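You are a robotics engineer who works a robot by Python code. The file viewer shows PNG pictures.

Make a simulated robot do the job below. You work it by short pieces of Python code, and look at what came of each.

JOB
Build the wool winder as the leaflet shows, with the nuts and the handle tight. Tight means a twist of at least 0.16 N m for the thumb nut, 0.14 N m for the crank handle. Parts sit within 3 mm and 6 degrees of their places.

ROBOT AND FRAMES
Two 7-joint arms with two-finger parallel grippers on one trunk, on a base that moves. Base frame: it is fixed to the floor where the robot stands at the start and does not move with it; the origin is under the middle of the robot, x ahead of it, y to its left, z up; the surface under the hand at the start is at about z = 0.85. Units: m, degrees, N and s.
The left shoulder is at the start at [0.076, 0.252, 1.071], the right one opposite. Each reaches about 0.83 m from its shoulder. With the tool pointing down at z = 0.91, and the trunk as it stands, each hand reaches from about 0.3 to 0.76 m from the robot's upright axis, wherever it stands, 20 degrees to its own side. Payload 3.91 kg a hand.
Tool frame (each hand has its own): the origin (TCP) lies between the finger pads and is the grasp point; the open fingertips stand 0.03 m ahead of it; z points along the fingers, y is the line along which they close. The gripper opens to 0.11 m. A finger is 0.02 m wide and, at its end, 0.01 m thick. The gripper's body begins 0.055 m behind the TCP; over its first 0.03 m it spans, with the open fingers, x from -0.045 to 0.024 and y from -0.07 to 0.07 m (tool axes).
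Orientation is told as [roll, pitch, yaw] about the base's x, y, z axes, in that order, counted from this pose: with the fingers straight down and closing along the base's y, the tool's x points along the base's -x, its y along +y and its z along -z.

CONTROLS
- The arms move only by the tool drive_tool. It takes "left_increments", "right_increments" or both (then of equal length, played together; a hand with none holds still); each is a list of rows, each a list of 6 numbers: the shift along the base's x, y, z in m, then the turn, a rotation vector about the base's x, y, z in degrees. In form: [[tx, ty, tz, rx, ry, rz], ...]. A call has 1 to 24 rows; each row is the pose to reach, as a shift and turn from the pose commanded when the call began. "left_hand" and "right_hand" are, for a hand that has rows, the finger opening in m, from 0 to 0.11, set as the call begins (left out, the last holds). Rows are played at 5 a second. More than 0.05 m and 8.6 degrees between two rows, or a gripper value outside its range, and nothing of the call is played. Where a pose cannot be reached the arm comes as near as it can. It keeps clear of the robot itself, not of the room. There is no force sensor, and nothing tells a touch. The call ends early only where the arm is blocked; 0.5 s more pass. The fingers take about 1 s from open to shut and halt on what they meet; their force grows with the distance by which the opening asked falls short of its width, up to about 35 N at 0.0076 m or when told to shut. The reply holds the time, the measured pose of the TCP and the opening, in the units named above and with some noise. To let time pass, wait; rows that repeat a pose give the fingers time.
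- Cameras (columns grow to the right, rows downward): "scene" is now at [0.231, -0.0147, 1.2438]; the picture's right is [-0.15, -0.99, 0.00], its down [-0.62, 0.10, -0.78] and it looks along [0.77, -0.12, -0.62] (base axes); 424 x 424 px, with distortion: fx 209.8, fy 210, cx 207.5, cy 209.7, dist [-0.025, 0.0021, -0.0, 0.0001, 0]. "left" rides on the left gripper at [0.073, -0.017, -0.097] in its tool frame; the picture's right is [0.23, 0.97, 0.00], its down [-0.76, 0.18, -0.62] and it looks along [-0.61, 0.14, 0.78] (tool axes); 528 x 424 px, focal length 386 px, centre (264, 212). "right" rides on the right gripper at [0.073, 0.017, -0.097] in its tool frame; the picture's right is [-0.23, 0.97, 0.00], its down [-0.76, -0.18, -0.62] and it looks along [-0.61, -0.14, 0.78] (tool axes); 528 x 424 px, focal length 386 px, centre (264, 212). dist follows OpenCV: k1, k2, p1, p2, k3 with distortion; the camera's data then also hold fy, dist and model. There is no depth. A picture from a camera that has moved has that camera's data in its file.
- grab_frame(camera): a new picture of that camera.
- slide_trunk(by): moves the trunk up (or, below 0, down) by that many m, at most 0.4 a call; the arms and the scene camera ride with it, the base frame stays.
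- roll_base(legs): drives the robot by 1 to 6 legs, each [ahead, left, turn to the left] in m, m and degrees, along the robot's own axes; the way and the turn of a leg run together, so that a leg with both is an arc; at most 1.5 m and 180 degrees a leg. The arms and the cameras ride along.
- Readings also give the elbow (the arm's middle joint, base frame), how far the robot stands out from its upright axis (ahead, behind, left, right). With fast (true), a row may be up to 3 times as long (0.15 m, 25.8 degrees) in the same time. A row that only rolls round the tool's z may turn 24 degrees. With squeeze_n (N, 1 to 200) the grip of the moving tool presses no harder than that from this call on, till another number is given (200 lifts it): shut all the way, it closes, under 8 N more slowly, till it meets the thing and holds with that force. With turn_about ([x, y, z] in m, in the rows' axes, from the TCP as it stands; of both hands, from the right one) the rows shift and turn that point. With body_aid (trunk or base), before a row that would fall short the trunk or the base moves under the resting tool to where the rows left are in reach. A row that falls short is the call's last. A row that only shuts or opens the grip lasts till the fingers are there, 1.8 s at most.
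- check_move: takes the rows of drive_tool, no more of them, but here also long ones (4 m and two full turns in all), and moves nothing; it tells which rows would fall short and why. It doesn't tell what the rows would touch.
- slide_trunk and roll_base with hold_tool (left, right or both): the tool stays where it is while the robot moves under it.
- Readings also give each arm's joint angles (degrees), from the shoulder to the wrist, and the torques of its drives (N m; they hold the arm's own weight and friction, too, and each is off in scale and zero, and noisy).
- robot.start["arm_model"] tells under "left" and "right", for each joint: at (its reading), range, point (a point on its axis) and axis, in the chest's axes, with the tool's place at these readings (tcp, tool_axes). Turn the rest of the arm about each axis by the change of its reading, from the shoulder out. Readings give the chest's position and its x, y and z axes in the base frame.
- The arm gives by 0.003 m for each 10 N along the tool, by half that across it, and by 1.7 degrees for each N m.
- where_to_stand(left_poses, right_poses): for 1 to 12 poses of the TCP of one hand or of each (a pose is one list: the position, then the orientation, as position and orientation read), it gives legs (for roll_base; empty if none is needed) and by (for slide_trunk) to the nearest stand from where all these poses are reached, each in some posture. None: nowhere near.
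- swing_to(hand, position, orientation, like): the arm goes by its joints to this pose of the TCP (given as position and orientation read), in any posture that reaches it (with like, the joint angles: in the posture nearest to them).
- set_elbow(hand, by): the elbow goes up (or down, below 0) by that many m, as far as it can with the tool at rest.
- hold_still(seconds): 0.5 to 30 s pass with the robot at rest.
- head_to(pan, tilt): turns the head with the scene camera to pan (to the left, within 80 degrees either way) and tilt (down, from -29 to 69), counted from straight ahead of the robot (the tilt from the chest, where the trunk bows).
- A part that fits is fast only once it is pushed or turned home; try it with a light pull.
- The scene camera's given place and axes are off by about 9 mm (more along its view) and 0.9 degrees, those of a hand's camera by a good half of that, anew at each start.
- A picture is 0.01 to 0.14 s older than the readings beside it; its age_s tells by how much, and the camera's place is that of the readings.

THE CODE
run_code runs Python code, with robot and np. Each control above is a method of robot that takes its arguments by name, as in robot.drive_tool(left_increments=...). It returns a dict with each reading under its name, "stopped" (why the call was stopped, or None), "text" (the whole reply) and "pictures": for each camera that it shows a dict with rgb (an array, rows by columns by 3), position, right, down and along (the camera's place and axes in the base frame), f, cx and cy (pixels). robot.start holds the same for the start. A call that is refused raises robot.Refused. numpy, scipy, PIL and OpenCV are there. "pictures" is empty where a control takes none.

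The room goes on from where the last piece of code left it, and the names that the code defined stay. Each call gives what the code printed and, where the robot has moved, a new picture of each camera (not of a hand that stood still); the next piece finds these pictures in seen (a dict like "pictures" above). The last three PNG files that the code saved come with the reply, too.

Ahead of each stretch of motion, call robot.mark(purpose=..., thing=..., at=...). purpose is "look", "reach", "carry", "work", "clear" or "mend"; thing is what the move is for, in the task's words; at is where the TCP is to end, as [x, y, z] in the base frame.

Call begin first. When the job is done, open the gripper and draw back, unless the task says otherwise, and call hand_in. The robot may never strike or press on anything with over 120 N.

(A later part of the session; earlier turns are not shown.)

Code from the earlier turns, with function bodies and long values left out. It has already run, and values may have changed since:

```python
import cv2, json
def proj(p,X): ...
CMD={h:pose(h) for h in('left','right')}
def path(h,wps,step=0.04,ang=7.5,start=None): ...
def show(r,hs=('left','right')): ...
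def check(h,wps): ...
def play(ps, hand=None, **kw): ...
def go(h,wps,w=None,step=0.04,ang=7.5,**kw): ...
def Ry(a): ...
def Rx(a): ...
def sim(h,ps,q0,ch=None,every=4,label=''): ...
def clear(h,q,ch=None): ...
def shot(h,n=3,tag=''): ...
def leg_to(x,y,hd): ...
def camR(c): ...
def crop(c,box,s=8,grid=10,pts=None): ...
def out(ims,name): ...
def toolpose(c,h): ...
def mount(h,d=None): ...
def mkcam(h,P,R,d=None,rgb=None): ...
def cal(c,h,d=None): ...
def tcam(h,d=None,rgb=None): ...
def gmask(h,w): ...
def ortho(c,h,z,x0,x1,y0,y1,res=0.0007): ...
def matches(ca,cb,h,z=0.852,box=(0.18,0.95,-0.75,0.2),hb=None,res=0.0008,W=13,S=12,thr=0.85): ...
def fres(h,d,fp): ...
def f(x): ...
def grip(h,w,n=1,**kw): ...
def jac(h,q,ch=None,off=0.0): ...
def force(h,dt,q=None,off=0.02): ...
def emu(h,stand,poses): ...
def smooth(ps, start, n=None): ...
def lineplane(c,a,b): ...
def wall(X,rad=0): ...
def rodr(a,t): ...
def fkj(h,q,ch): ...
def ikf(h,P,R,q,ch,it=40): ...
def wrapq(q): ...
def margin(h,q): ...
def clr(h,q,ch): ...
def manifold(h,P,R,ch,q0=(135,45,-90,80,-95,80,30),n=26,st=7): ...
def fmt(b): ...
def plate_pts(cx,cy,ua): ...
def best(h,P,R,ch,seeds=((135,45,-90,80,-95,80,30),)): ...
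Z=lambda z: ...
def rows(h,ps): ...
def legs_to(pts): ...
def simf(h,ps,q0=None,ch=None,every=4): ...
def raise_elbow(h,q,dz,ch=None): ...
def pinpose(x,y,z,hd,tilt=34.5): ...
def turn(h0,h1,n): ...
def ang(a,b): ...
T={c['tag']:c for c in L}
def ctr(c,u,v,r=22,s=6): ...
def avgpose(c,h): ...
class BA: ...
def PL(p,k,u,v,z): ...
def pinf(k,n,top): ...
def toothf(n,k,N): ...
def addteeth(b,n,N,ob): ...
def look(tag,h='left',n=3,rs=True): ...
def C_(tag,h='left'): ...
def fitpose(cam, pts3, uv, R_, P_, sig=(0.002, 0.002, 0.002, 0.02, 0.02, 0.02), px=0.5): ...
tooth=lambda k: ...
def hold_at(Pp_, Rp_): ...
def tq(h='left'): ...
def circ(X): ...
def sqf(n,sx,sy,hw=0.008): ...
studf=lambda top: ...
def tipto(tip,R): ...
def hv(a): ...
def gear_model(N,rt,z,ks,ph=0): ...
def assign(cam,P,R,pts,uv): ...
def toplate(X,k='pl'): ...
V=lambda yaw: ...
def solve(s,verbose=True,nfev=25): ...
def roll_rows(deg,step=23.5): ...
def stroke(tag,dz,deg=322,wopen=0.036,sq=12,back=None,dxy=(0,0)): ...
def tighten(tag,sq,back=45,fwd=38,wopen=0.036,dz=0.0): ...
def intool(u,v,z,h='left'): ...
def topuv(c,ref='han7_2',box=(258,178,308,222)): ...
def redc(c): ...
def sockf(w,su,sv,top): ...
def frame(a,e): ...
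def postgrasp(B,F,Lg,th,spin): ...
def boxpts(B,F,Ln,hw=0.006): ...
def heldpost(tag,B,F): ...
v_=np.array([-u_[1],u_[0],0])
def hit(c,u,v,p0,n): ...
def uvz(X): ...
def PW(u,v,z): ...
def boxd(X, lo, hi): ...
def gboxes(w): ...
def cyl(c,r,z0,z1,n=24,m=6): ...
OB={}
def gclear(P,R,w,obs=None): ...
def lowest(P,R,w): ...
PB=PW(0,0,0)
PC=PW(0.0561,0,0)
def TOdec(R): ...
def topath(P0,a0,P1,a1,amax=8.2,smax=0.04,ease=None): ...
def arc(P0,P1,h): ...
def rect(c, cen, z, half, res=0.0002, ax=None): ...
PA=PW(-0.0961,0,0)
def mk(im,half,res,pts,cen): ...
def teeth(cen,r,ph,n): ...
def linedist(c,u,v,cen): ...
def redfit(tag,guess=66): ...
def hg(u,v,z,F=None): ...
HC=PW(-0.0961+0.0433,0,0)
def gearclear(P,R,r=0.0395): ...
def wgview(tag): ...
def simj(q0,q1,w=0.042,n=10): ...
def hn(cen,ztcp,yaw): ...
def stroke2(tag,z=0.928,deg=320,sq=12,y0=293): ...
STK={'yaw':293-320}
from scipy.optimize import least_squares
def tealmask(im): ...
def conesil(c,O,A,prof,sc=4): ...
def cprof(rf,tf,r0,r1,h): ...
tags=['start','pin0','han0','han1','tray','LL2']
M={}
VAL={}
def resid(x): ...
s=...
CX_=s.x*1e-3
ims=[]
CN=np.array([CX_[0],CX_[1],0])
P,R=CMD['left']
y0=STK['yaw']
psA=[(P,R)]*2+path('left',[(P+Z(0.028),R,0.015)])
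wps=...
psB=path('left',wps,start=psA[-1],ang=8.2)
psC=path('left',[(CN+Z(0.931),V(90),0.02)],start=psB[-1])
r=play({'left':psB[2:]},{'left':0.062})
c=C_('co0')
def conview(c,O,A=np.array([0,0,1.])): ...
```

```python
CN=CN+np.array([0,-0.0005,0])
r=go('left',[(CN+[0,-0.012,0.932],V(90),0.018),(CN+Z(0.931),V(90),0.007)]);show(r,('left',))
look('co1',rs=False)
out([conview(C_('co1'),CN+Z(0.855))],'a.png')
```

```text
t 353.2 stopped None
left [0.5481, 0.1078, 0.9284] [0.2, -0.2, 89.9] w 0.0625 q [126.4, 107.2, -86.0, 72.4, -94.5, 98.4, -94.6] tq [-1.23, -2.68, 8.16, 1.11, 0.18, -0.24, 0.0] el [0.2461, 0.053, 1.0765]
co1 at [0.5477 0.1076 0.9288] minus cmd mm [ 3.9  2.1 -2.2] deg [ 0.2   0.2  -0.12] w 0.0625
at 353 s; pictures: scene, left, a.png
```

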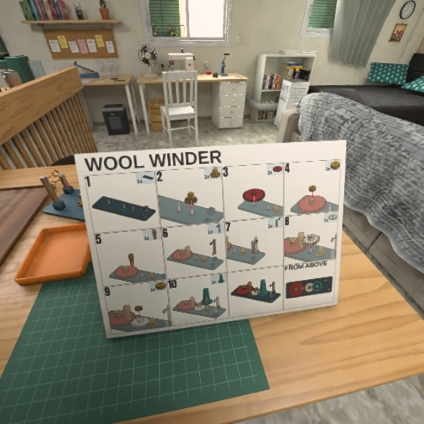

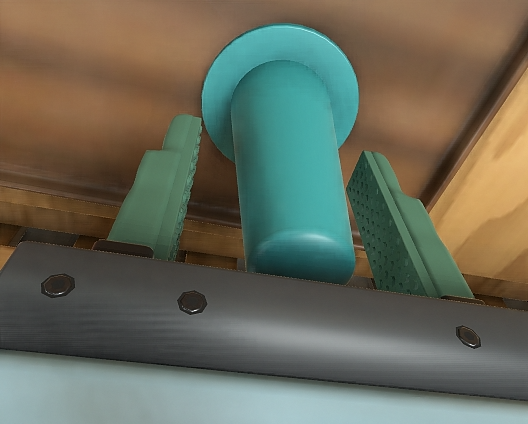

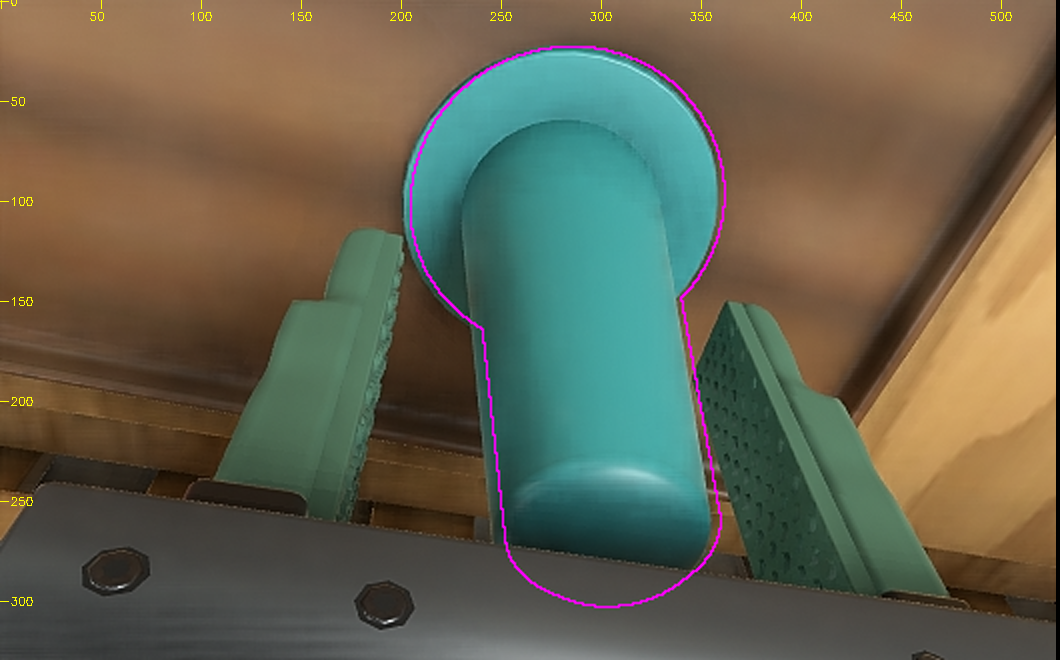

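```python
def conefit(tag,O0,A0=np.array([0,0,1.]),free=(0,1),show_=True):
    c=C_(tag);im=c['rgb'].astype(float);m=tealmask(c['rgb']);prof=cprof(CX_[2],0.003,*CX_[3:])
    near=cv2.dilate((conesil(c,O0,A0,prof)>0).astype(np.uint8),np.ones((31,31)))>0
    green=(im[...,1]>im[...,0]*1.12)&(im[...,1]>im[...,2]*1.09)&~m
    yy,xx=np.mgrid[:424,:528];body=yy>236+xx*0.137
    bad=cv2.dilate((cv2.morphologyEx(green.astype(np.uint8),cv2.MORPH_OPEN,np.ones((4,4)))|body).astype(np.uint8),np.ones((9,9)))>0
    val=near&~bad;val[:3]=False;Mm=cv2.GaussianBlur(m.astype(float),(0,0),1.5)
    def un(y):
        x=np.zeros(5);x[list(free)]=y;A=A0+np.array([x[3],x[4],0])*0.01;return O0+x[:3]*1e-3,A/np.linalg.norm(A)
    f=lambda y:(cv2.GaussianBlur(conesil(c,*un(y),prof),(0,0),1.5)-Mm)[val]
    s=least_squares(f,np.zeros(len(free)),jac=lambda y:np.stack([(f(y+0.2*e)-f(y-0.2*e))/0.4 for e in np.eye(len(free))],1),max_nfev=20,loss='soft_l1',f_scale=0.3)
    O,A=un(s.x);Pt,Rt=T[tag]['avg'];print('cone base',O.round(4),'axis',A.round(4),'in tool mm',(Rt.T@(O-Pt)*1000).round(1),(Rt.T@A).round(4))
    if show_: out([conview(c,O,A)],'a.png')
    return O,A
O,A=conefit('co1',CN+Z(0.855))
O2,A2=conefit('co1',CN+Z(0.855),free=(0,1,2,3,4))
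```

```text
cone base [0.545 0.106 0.855] axis [0. 0. 1.] in tool mm [ 1.9  2.4 73.8] [-0.0035  0.0035 -1.    ]
cone base [0.5451 0.106  0.8552] axis [ 0.0001 -0.001   1.    ] in tool mm [ 1.9  2.4 73.6] [-0.0024  0.0034 -1.    ]
at 353 s; pictures: a.png
```

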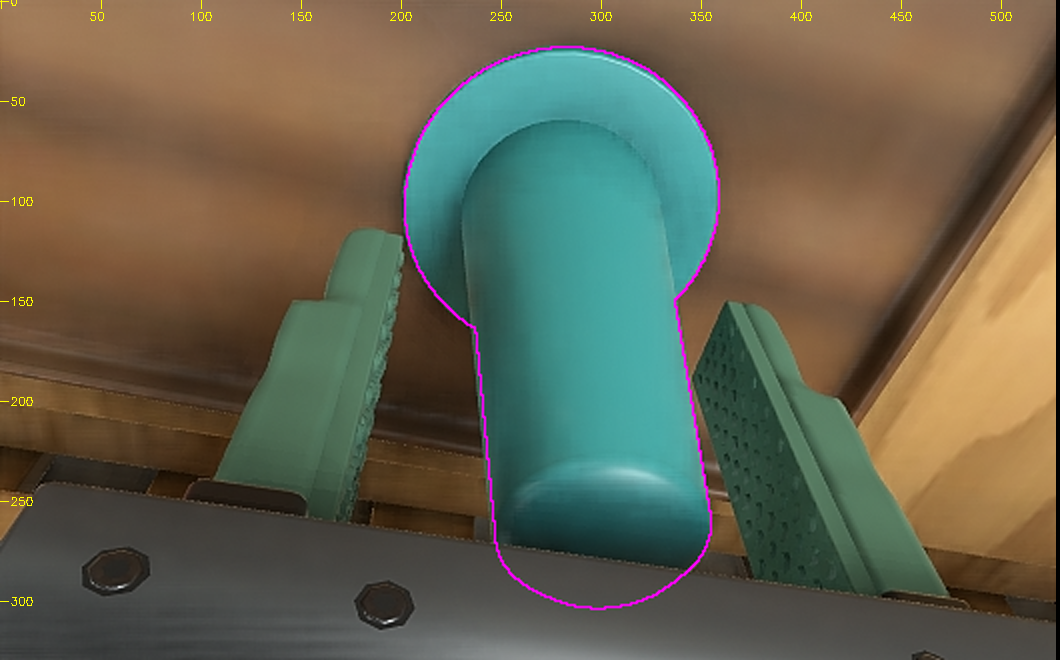

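```python
P,R=CMD['left'];P1=P+np.array([-0.0028,-0.0023,0])
r=play({'left':[(P1,R)]*6},{'left':0.0},squeeze_n=25);print(r['left_width'])
look('co2');O,A=conefit('co2',O,free=(0,1,2,3,4))
```

```text
0.0391
co2 at [0.544  0.1051 0.9291] minus cmd mm [ 3.   1.8 -1.9] deg [ 0.23  0.13 -0.22] w 0.0391
cone base [0.5441 0.1059 0.8556] axis [-0.006  -0.0051  1.    ] in tool mm [-0.6 -0.3 73.5] [ 0.0011  0.0083 -1.    ]
at 355 s; pictures: scene, left, a.png
```

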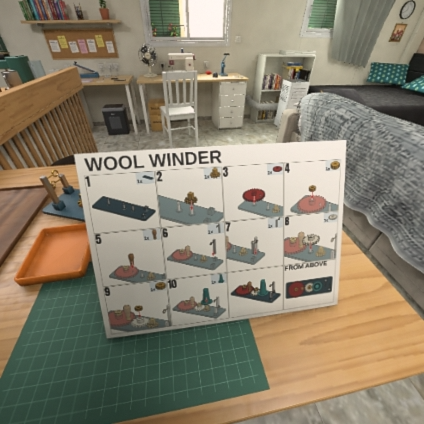

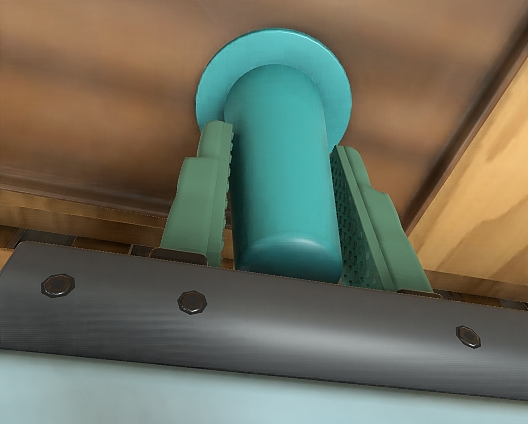

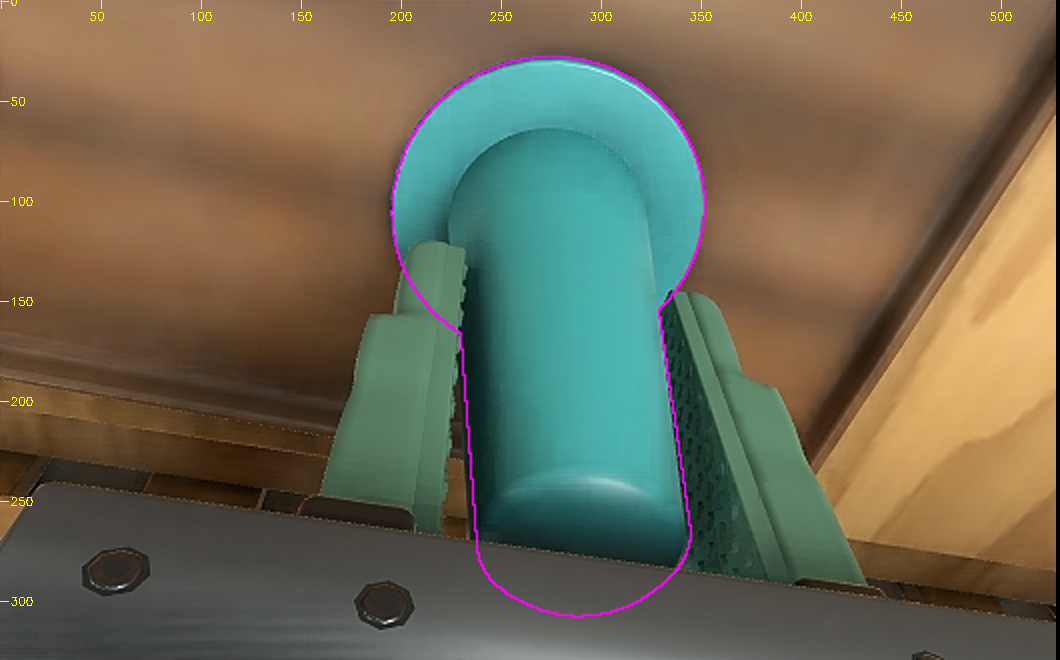

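```python
Pt,Rt=CMD['left'];HELD=(Rt.T@(O-Pt),np.eye(3));del OB['cone']
def hc(cen,z,yaw):
    R=V(yaw);return np.r_[cen[:2],z]-R@HELD[0],R
def coneclear(P,R):
    G=P+R@HELD[0];o={}
    for k,X in OB.items():
        rr=np.linalg.norm(X[:,:2]-G[:2],axis=1);h=X[:,2]-G[2];d=[]
        for r_,z0,z1 in((0.0376,0,0.004),(0.0232,0.004,0.11)):
            dr=rr-r_;dz=np.maximum(z0-h,h-z1);d.append(np.where((dr>0)&(dz>0),np.hypot(dr,dz),np.maximum(dr,dz)).min())
        o[k]=float(min(d)*1000)
    k=min(o,key=o.get);return k,round(o[k],1)
PCh=PW(0.0571,0.0005,0);YC=150
wps=[(Pt+[0,-0.004,0.018],V(90),0.012),(*hc([0.548,0.03],0.895,97),),(*hc(PW(0.075,0.135,0),0.925,138),),(*hc(PW(0.052,0.06,0),0.93,147),0.03),(*hc(PCh+0.01*v_,0.926,YC),0.022),(*hc(PCh,0.917,YC),0.01)]
ps=path('left',wps)
for P,R in ps:
    g=gclear(P,R,0.039);k=min(g,key=lambda k:g[k][1]);print(uvz(P+R@HELD[0]).round(3),k,g[k],coneclear(P,R))
simf('left',ps,every=3);print(check('left',ps))
```

```text
[0.337 0.298 0.865] tall ('cam', np.float64(223.4)) ('tall', 291.8)
[0.335 0.297 0.874] tall ('cam', np.float64(223.9)) ('tall', 289.5)
[0.303 0.281 0.884] tall ('cam', np.float64(195.8)) ('tall', 256.9)
[0.271 0.265 0.895] tall ('cam', np.float64(170.9)) ('tall', 225.4)
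[0.238 0.243 0.9  ] tall ('cam', np.float64(142.8)) ('tall', 190.1)
[0.206 0.222 0.905] tall ('cam', np.float64(120.2)) ('tall', 156.2)
[0.173 0.2   0.91 ] tall ('cam', np.float64(105.0)) ('tall', 124.7)
[0.14  0.178 0.915] tall ('cam', np.float64(99.3)) ('tall', 97.3)
[0.108 0.157 0.92 ] tall ('tip-', np.float64(90.6)) ('tall', 75.3)
[0.075 0.135 0.925] tall ('tip-', np.float64(73.0)) ('tall', 61.2)
[0.067 0.11  0.927] tall ('tip-', np.float64(52.2)) ('tall', 42.9)
[0.06  0.085 0.928] tall ('tip-', np.float64(36.5)) ('tall', 29.9)
[0.052 0.06  0.93 ] tall ('tip-', np.float64(33.8)) ('tall', 25.7)
[0.054 0.044 0.929] tall ('tip-', np.float64(29.5)) ('tall', 21.9)
[0.055 0.027 0.927] tall ('tip-', np.float64(27.6)) ('tall', 20.2)
[0.057 0.011 0.926] tall ('tip-', np.float64(28.4)) ('pinB', 19.1)
[0.057 0.006 0.922] tall ('tip-', np.float64(30.8)) ('pinB', 14.6)
[0.057 0.    0.917] eye ('tip-', np.float64(32.1)) ('pinB', 10.2)
2 [0.546 0.065 0.958] [127 107 -82  81 -94 103 -83]  m 12 j6 leaf 0.251 wall 0.070 [0.245 0.055 1.079]
5 [ 0.561 -0.048  0.979] [128 101 -81  94 -90 106 -46]  m 9 j6 leaf 0.251 wall 0.085 [0.278 0.041 1.083]
8 [ 0.581 -0.164  0.994] [129  89 -80  98 -87 107  -8]  m 8 j6 leaf 0.169 wall 0.122 [0.339 0.005 1.092]
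11 [ 0.627 -0.237  1.002] [129  75 -81  88 -88 107   9]  m 8 j6 leaf 0.133 wall 0.180 [ 0.397 -0.052  1.103]
14 [ 0.678 -0.264  1.001] [129  65 -82  73 -91 106   8]  m 9 j6 leaf 0.136 wall 0.229 [ 0.429 -0.101  1.109]
17 [ 0.703 -0.273  0.991] [128  60 -82  64 -93 104   5]  m 11 j6 leaf 0.149 wall 0.254 [ 0.442 -0.126  1.109]
every row is in reach
at 355 s; pictures: scene
```

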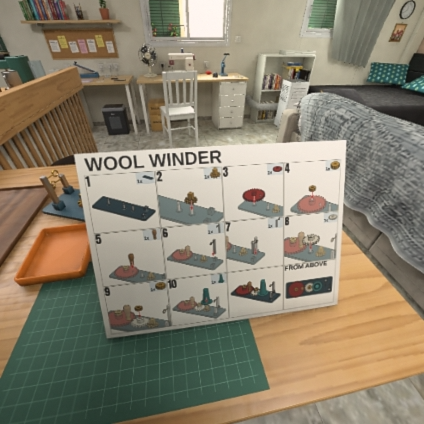

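```python
robot.mark(purpose='carry',thing='cone',at=[float(x) for x in hc(PCh,0.88,YC)[0]])
r=play({'left':ps});show(r,('left',))
look('co3');c=C_('co3');Pt,Rt=CMD['left']
O,A=conefit('co3',Pt+Rt@HELD[0],free=(0,1,2,3,4));print(uvz(O))
out([mk(rect(c,PW(0.02,0,0),0.8767,0.08,0.0002),0.08,0.0002,np.r_[teeth(PB,0.0392,76.3,18),[PB,PC]],PW(0.02,0,0))],'b.png')
```

```text
t 358.9 stopped None
left [0.7033, -0.273, 0.994] [0.0, 0.1, 149.8] w 0.0391 q [126.6, 60.1, -80.9, 64.7, -93.4, 104.0, 5.1] tq [13.52, -1.8, 7.14, 0.94, 0.21, -0.32, 0.02] el [0.4414, -0.1248, 1.1124]
co3 at [ 0.703  -0.2733  0.993 ] minus cmd mm [-0.3 -0.2  2.4] deg [-0.1  -0.05 -0.18] w 0.0391
cone base [ 0.7035 -0.2726  0.9195] axis [ 0.0316 -0.0254  0.9992] in tool mm [-0.  -0.9 73.5] [ 0.0418  0.0071 -0.9991]
[ 0.0573 -0.      0.9195]
at 359 s; pictures: scene, left, a.png, b.png
```

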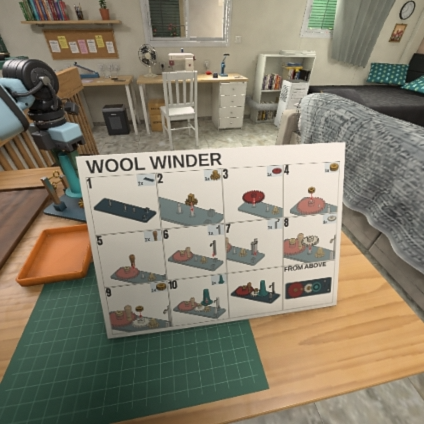

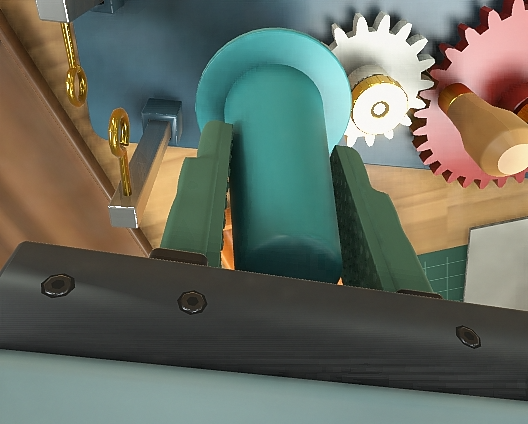

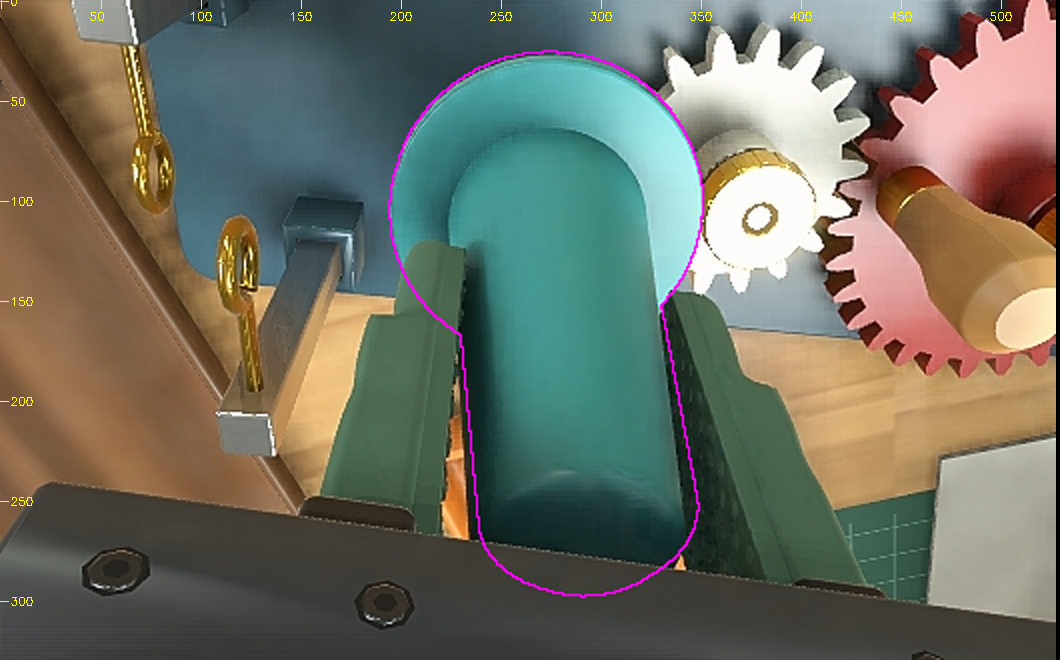

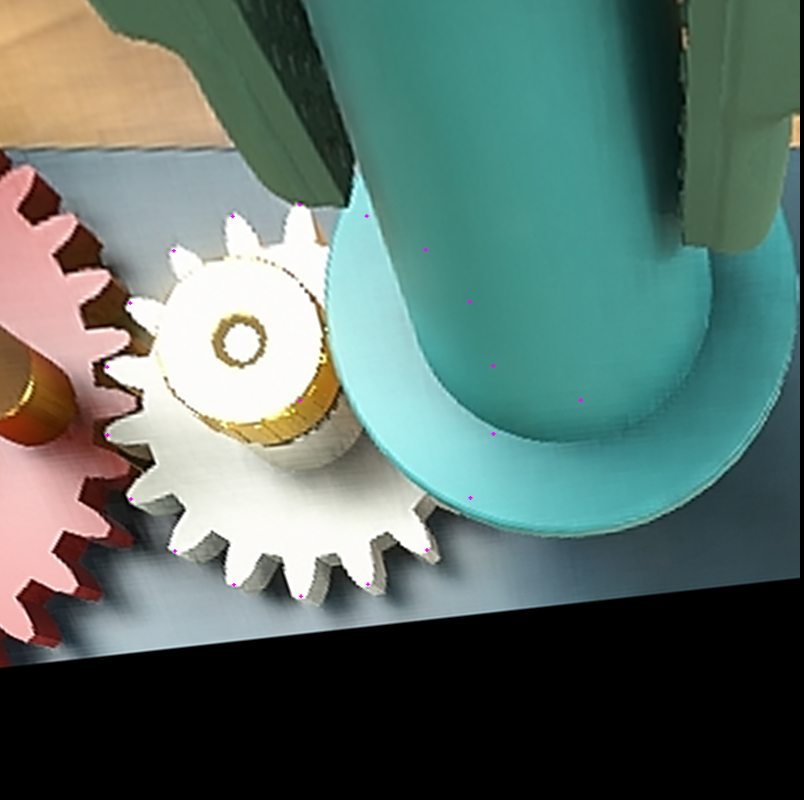

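```python
PCh=PW(0.0561,0.0002,0);print(uvz(Pt+Rt@HELD[0]))
tq0=tq()
r=go('left',[(*hc(PCh,0.907,YC),0.005),(*hc(PCh,0.8975,YC),0.0025)])
def coview(tag):
    print(r['stopped'],'F',force('left',tq()-tq0).round(1),'t7',tq()[6])
    look(tag,rs=False);c=C_(tag);Pt,Rt=T[tag]['avg'];print('base',uvz(Pt+Rt@HELD[0]))
    im=c['rgb'].copy();m=conesil(c,Pt+Rt@HELD[0],-Rt[:,2],cprof(CX_[2],0.003,*CX_[3:]));im[cv2.morphologyEx((m>.5).astype(np.uint8),cv2.MORPH_GRADIENT,np.ones((2,2)))>0]=(255,0,255)
    out([crop(im,(130,0,430,320),2.5,grid=50),mk(rect(c,PW(0.02,0,0),0.8767,0.08,0.0002),0.08,0.0002,np.r_[teeth(PB,0.0392,76.3,18),[PB,PC]],PW(0.02,0,0))],'a.png')
coview('co4')
```

```text
[0.0567 0.0006 0.9194]
None F [ -0.7  -1.2 -11.9] t7 0.04
co4 at [ 0.703  -0.2742  0.976 ] minus cmd mm [-0.2  0.   5. ] deg [ 0.07 -0.3  -0.15] w 0.0391
base [0.0563 0.0001 0.9025]
at 361 s; pictures: scene, left, a.png
```

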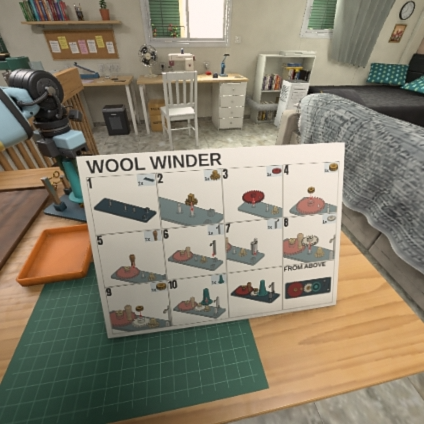

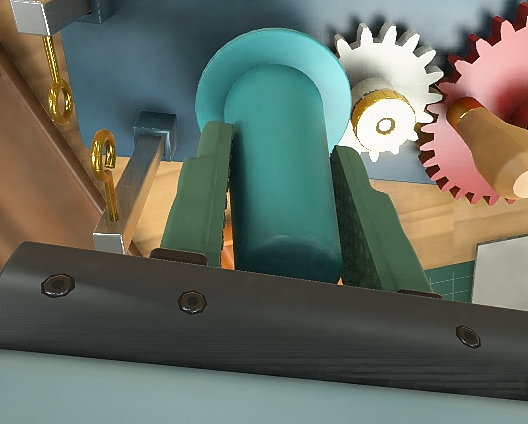

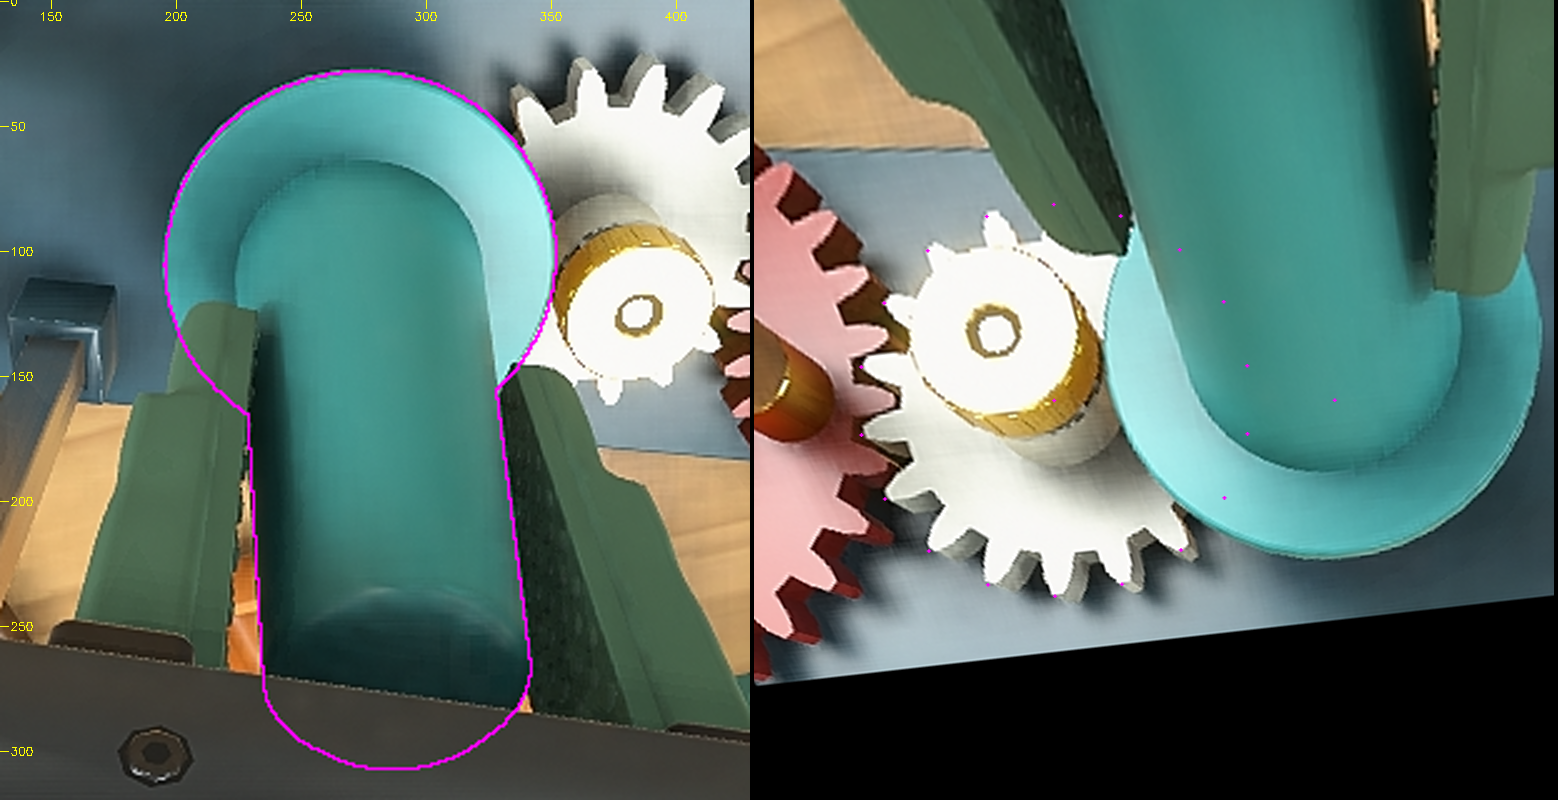

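```python
robot.mark(purpose='work',thing='cone',at=[float(x) for x in hc(PCh,0.88,YC)[0]])
ps=[hc(PCh,0.9005,YC)]+[hc(PCh,0.9005,YC-5*i) for i in range(1,7)];YC-=30
r=play({'left':ps});coview('co5')
```

```text
None F [-0.2  0.2 -0.1] t7 0.07
co5 at [ 0.7043 -0.2732  0.9728] minus cmd mm [ 1.4  1.  -1.2] deg [0.25 0.16 0.28] w 0.0391
base [ 0.0578 -0.0004  0.8993]
at 362 s; pictures: scene, left, a.png
```

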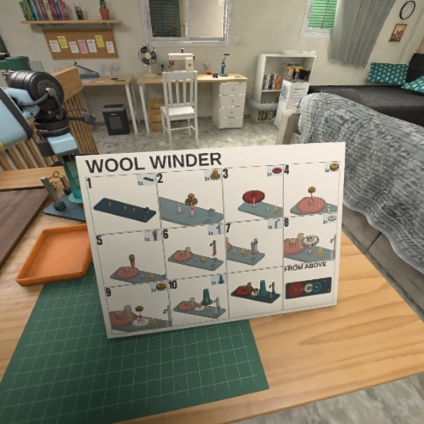

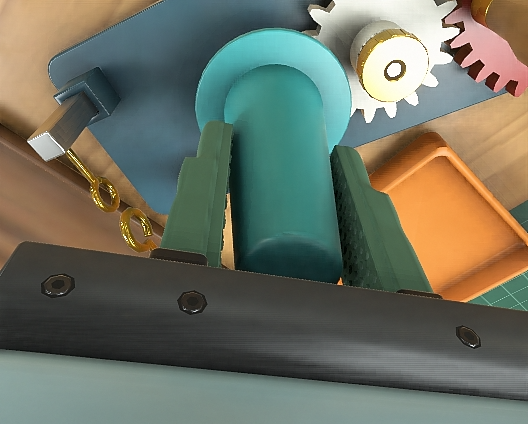

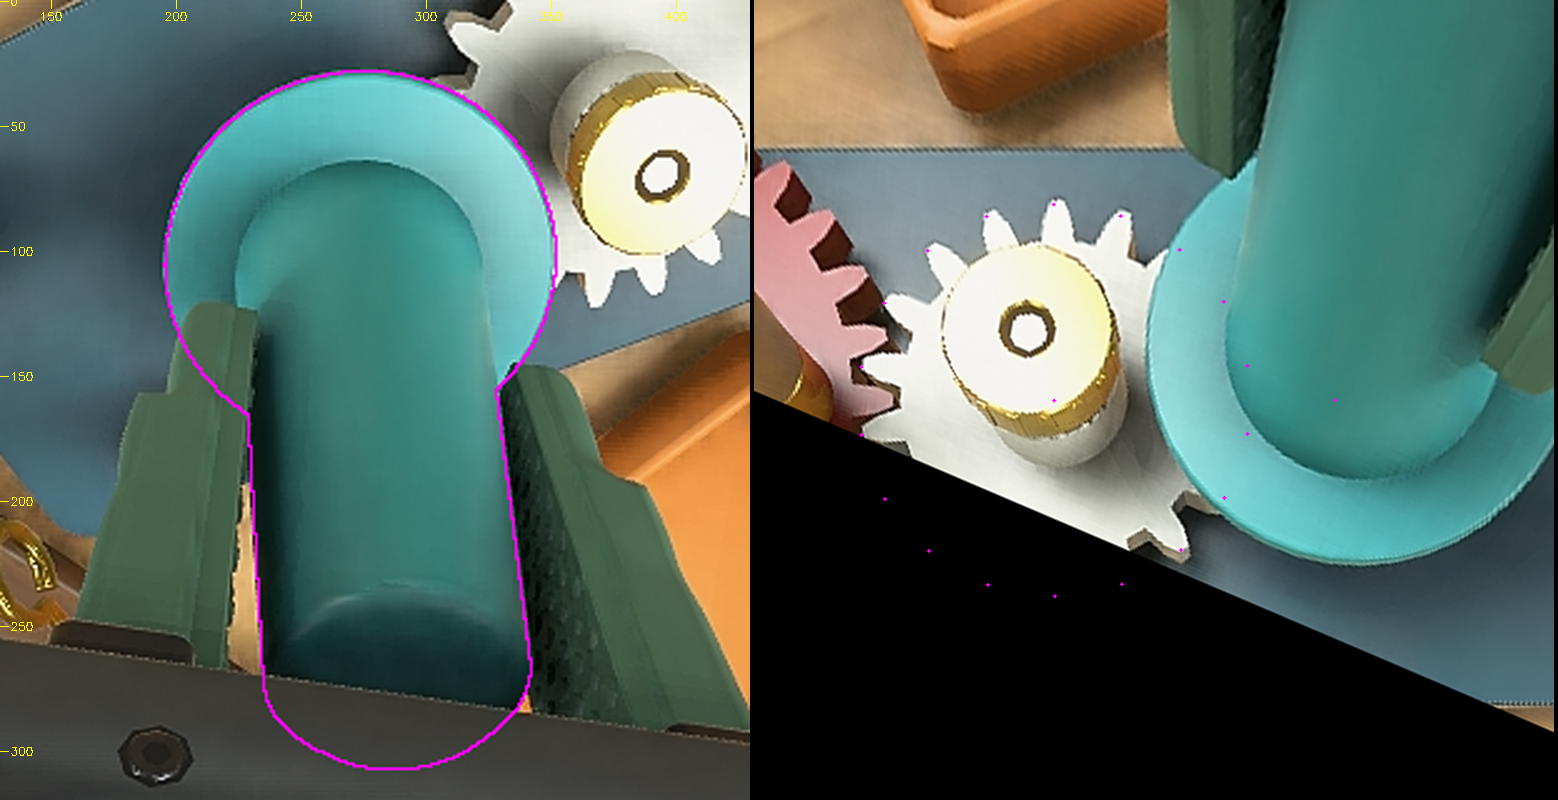

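```python
r=go('left',[(*hc(PCh,0.887,YC),0.0025)]);coview('co6')
```

```text
None F [-1.2  0.4  1.2] t7 0.0
co6 at [ 0.7024 -0.2746  0.9597] minus cmd mm [-0.5 -0.3 -0.8] deg [ 0.27 -0.01  0.33] w 0.0391
base [0.0559 0.0007 0.8862]
at 364 s; pictures: scene, left, a.png
```

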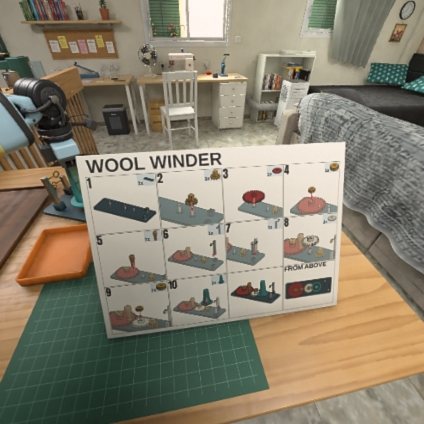

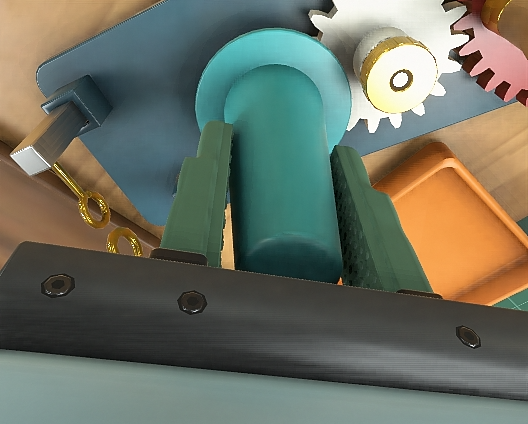

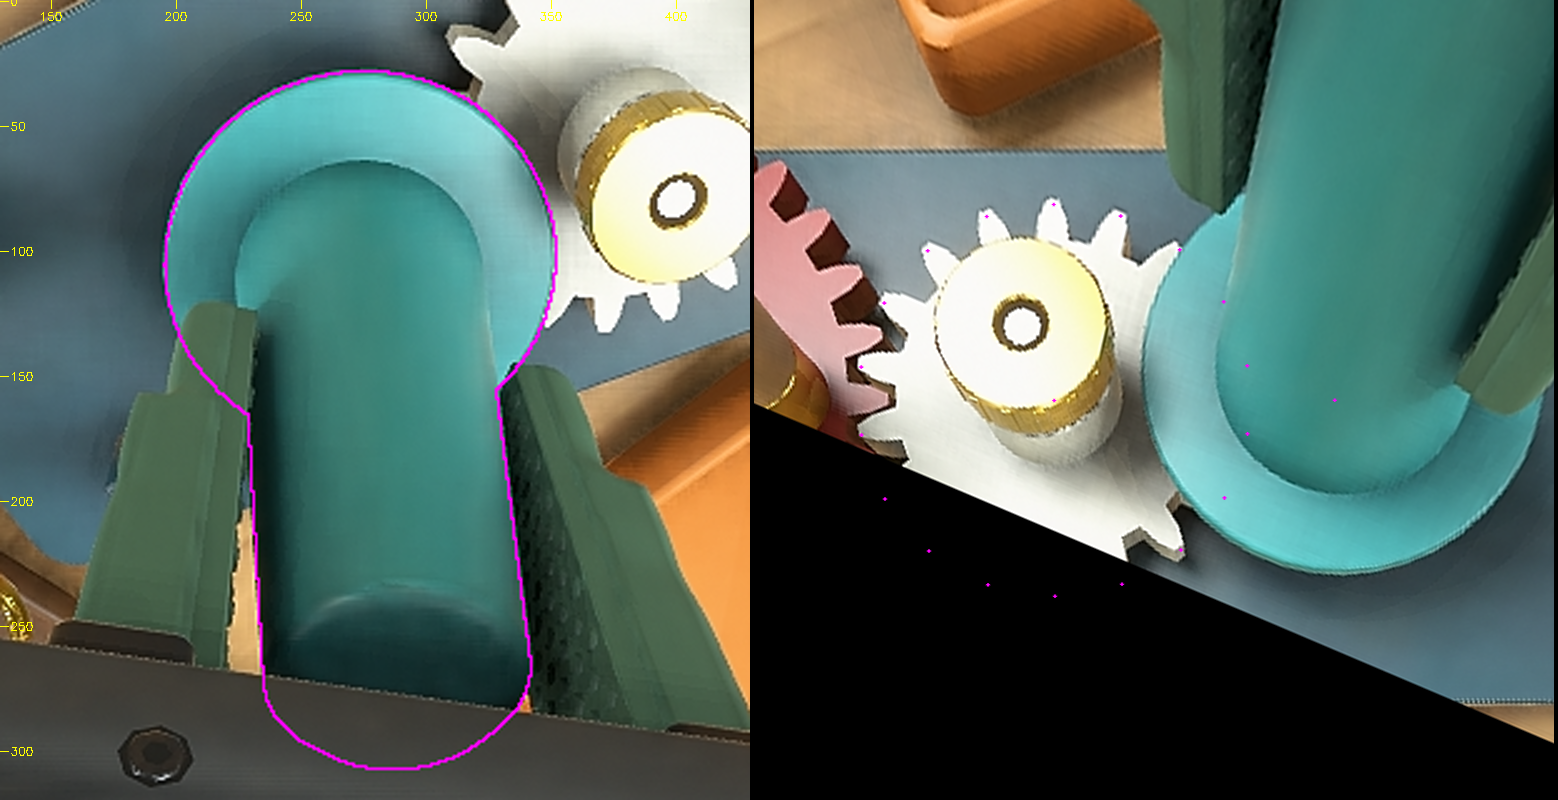

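```python
r=go('left',[(*hc(PCh,0.872,YC),0.003)]);coview('co7')
```

```text
None F [ -1.1  -2.6 -19.1] t7 0.08
co7 at [ 0.7026 -0.2736  0.9547] minus cmd mm [-0.3  0.7  9.2] deg [ 0.17 -0.32  0.27] w 0.0391
base [0.057  0.0004 0.8812]
at 365 s; pictures: scene, left, a.png
```

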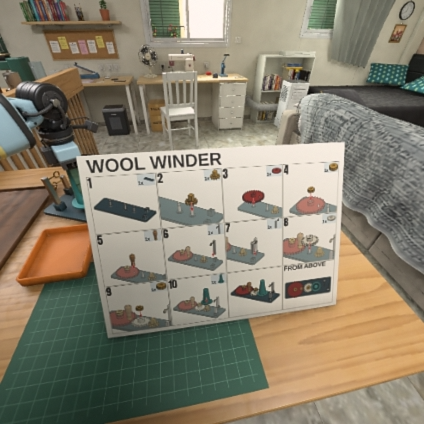

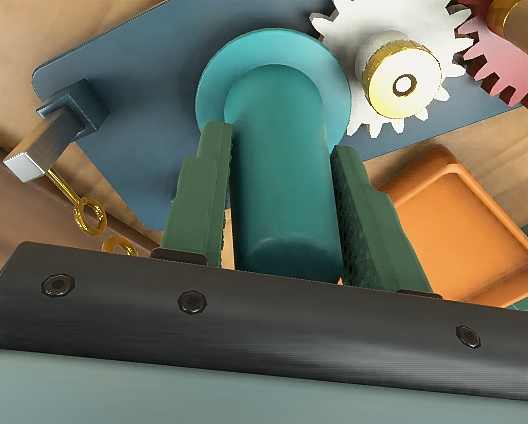

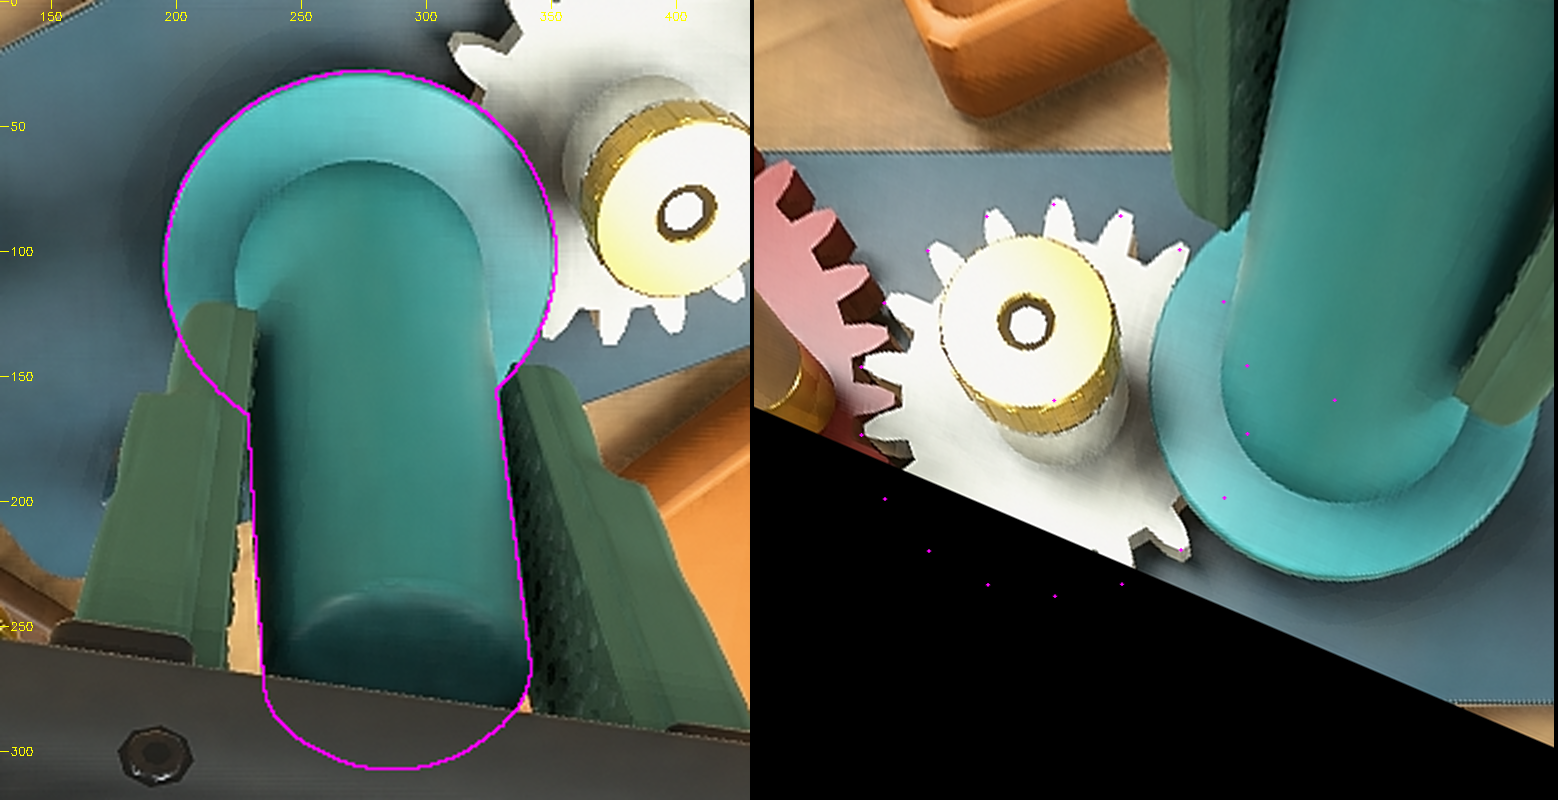

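```python
OB['cone']=np.r_[cyl(PCh,0.0376,0.881,0.885),np.concatenate([cyl(PCh,0.0231-(z-0.884)/0.103*0.0085,z,z,24,1) for z in np.linspace(0.884,0.991,22)]),[PCh+Z(0.991)]]
P0,R0_=hc(PCh,0.8805,YC)
Pf=np.array([0.735,-0.335,1.07]);Rf=Ry(-8)@V(135)
wps=[(P0+Z(0.05),R0_,0.025),(P0+[0.008,-0.014,0.085],R0_,0.04),(Pf,Rf,0.04)]
ps=path('left',wps,start=(P0,R0_))
for P,R in ps:
    g=gclear(P,R,0.06);ks=sorted(g,key=lambda k:g[k][1])[:2];print(P.round(3),[(k,g[k][0],float(g[k][1])) for k in ks])
print(gclear(P0,R0_,0.06))
simf('left',ps,every=2);print(check('left',ps))
cc=mkcam('left',Pf,Rf);print(proj(cc,[PA+Z(0.9),HC+Z(0.947),PB+Z(0.9),PC+Z(0.88),PC+Z(0.99),PW(0.12,0.036,0.967),PW(0.15,-0.036,0.928),PW(0.15,-0.036,0.864)]).round())
```

```text
[ 0.703 -0.274  0.979] [('cone', 'tip-', 12.1), ('eye', 'tip-', 26.5)]
[ 0.703 -0.274  1.004] [('cone', 'tip-', 14.2), ('eye', 'tip-', 29.2)]
[ 0.711 -0.288  1.039] [('cone', 'tip-', 24.2), ('eye', 'tip-', 61.1)]
[ 0.719 -0.304  1.049] [('cone', 'tip-', 36.8), ('eye', 'tip-', 79.4)]
[ 0.727 -0.319  1.06 ] [('cone', 'tip-', 52.2), ('crank', 'tip+', 88.6)]
[ 0.735 -0.335  1.07 ] [('cone', 'tip-', 68.9), ('crank', 'tip+', 96.3)]
{'tall': ('body', np.float64(43.3)), 'eye': ('fin-', np.float64(22.8)), 'pinion': ('tip-', np.float64(27.4)), 'pinB': ('tip+', np.float64(18.2)), 'crank': ('fin+', np.float64(55.1)), 'nutA': ('tip+', np.float64(100.9)), 'short': ('tip-', np.float64(48.7)), 'cone': ('tip-', np.float64(10.0))}
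1 [ 0.703 -0.274  1.004] [129  59 -83  63 -93 105 -25]  m 10 j6 leaf 0.148 wall 0.259 [ 0.441 -0.13   1.117]
3 [ 0.719 -0.304  1.049] [134  52 -82  55 -95 107 -22]  m 8 j6 leaf 0.132 wall 0.300 [ 0.452 -0.167  1.14 ]
5 [ 0.735 -0.335  1.07 ] [135  47 -82  52 -98 104 -11]  m 11 j6 leaf 0.114 wall 0.328 [ 0.456 -0.193  1.152]
every row is in reach
[[438. 134.]
 [393. 167.]
 [310. 148.]
 [242. 146.]
 [224. 217.]
 [151. 249.]
 [ 99. 140.]
 [130. 112.]]
at 365 s; pictures: scene
```

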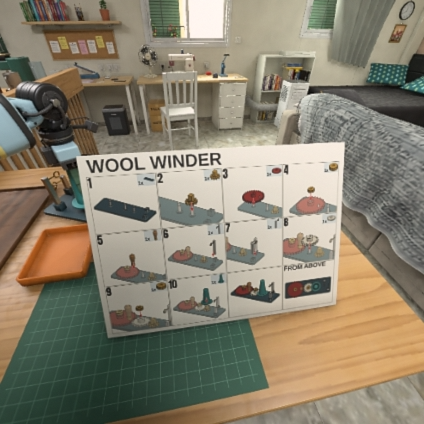

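```python
Pf=np.array([0.745,-0.345,1.11]);Rf=Ry(-12)@V(135)
wps=[(P0+Z(0.05),R0_,0.025),(P0+[0.008,-0.014,0.085],R0_,0.04),(Pf,Rf,0.04)]
ps=path('left',wps,start=(P0,R0_));txt=check('left',ps);print(txt,gclear(Pf,Rf,0.06));simf('left',ps,every=10)
if 'every row is in reach' in txt:
    robot.mark(purpose='clear',thing='cone',at=[float(x) for x in Pf])
    r=go('left',[(P0,R0_,0.005)])
    r=play({'left':[(P0,R0_)]*2+ps},{'left':0.06});show(r)
    look('fin',n=6);c=C_('fin')
    out([crop(c,(40,40,528,290),3,grid=0)],'a.png')
    sp=shot('scene',6,'fin_s');out([crop(sp,(0,130,130,300),6,grid=0)],'b.png')
```

```text
every row is in reach {'tall': ('tip-', np.float64(170.3)), 'eye': ('tip-', np.float64(156.1)), 'pinion': ('tip+', np.float64(187.5)), 'pinB': ('tip+', np.float64(170.7)), 'crank': ('tip+', np.float64(135.2)), 'nutA': ('tip+', np.float64(180.9)), 'short': ('tip-', np.float64(186.1)), 'cone': ('tip-', np.float64(111.1))}
5 [ 0.745 -0.345  1.11 ] [ 139   43  -82   46 -101  104  -14]  m 11 j6 leaf 0.113 wall 0.353 [ 0.455 -0.214  1.173]
t 369.1 stopped None
left [0.7454, -0.3452, 1.1079] [-8.7, 8.4, 134.4] w 0.0601 q [138.4, 43.6, -80.8, 47.5, -102.3, 104.3, -12.6] tq [15.99, -3.78, 5.54, 1.68, 0.15, -0.38, 0.02] el [0.46, -0.2106, 1.1676]
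right [0.0292, -0.9791, 1.0522] [-7.9, 13.6, 115.3] w 0.1098 q [131.3, 93.7, -67.5, 132.2, -78.6, 103.1, 72.5] tq [5.64, -3.2, 8.51, -1.88, -0.11, -0.19, 0.03] el [-0.2881, -0.9865, 1.0967]
fin at [ 0.746  -0.3454  1.1072] minus cmd mm [ 1.  -0.4 -2.8] deg [ 0.09 -0.12  0.07] w 0.0601
at 369 s; pictures: scene, left, a.png, b.png
```

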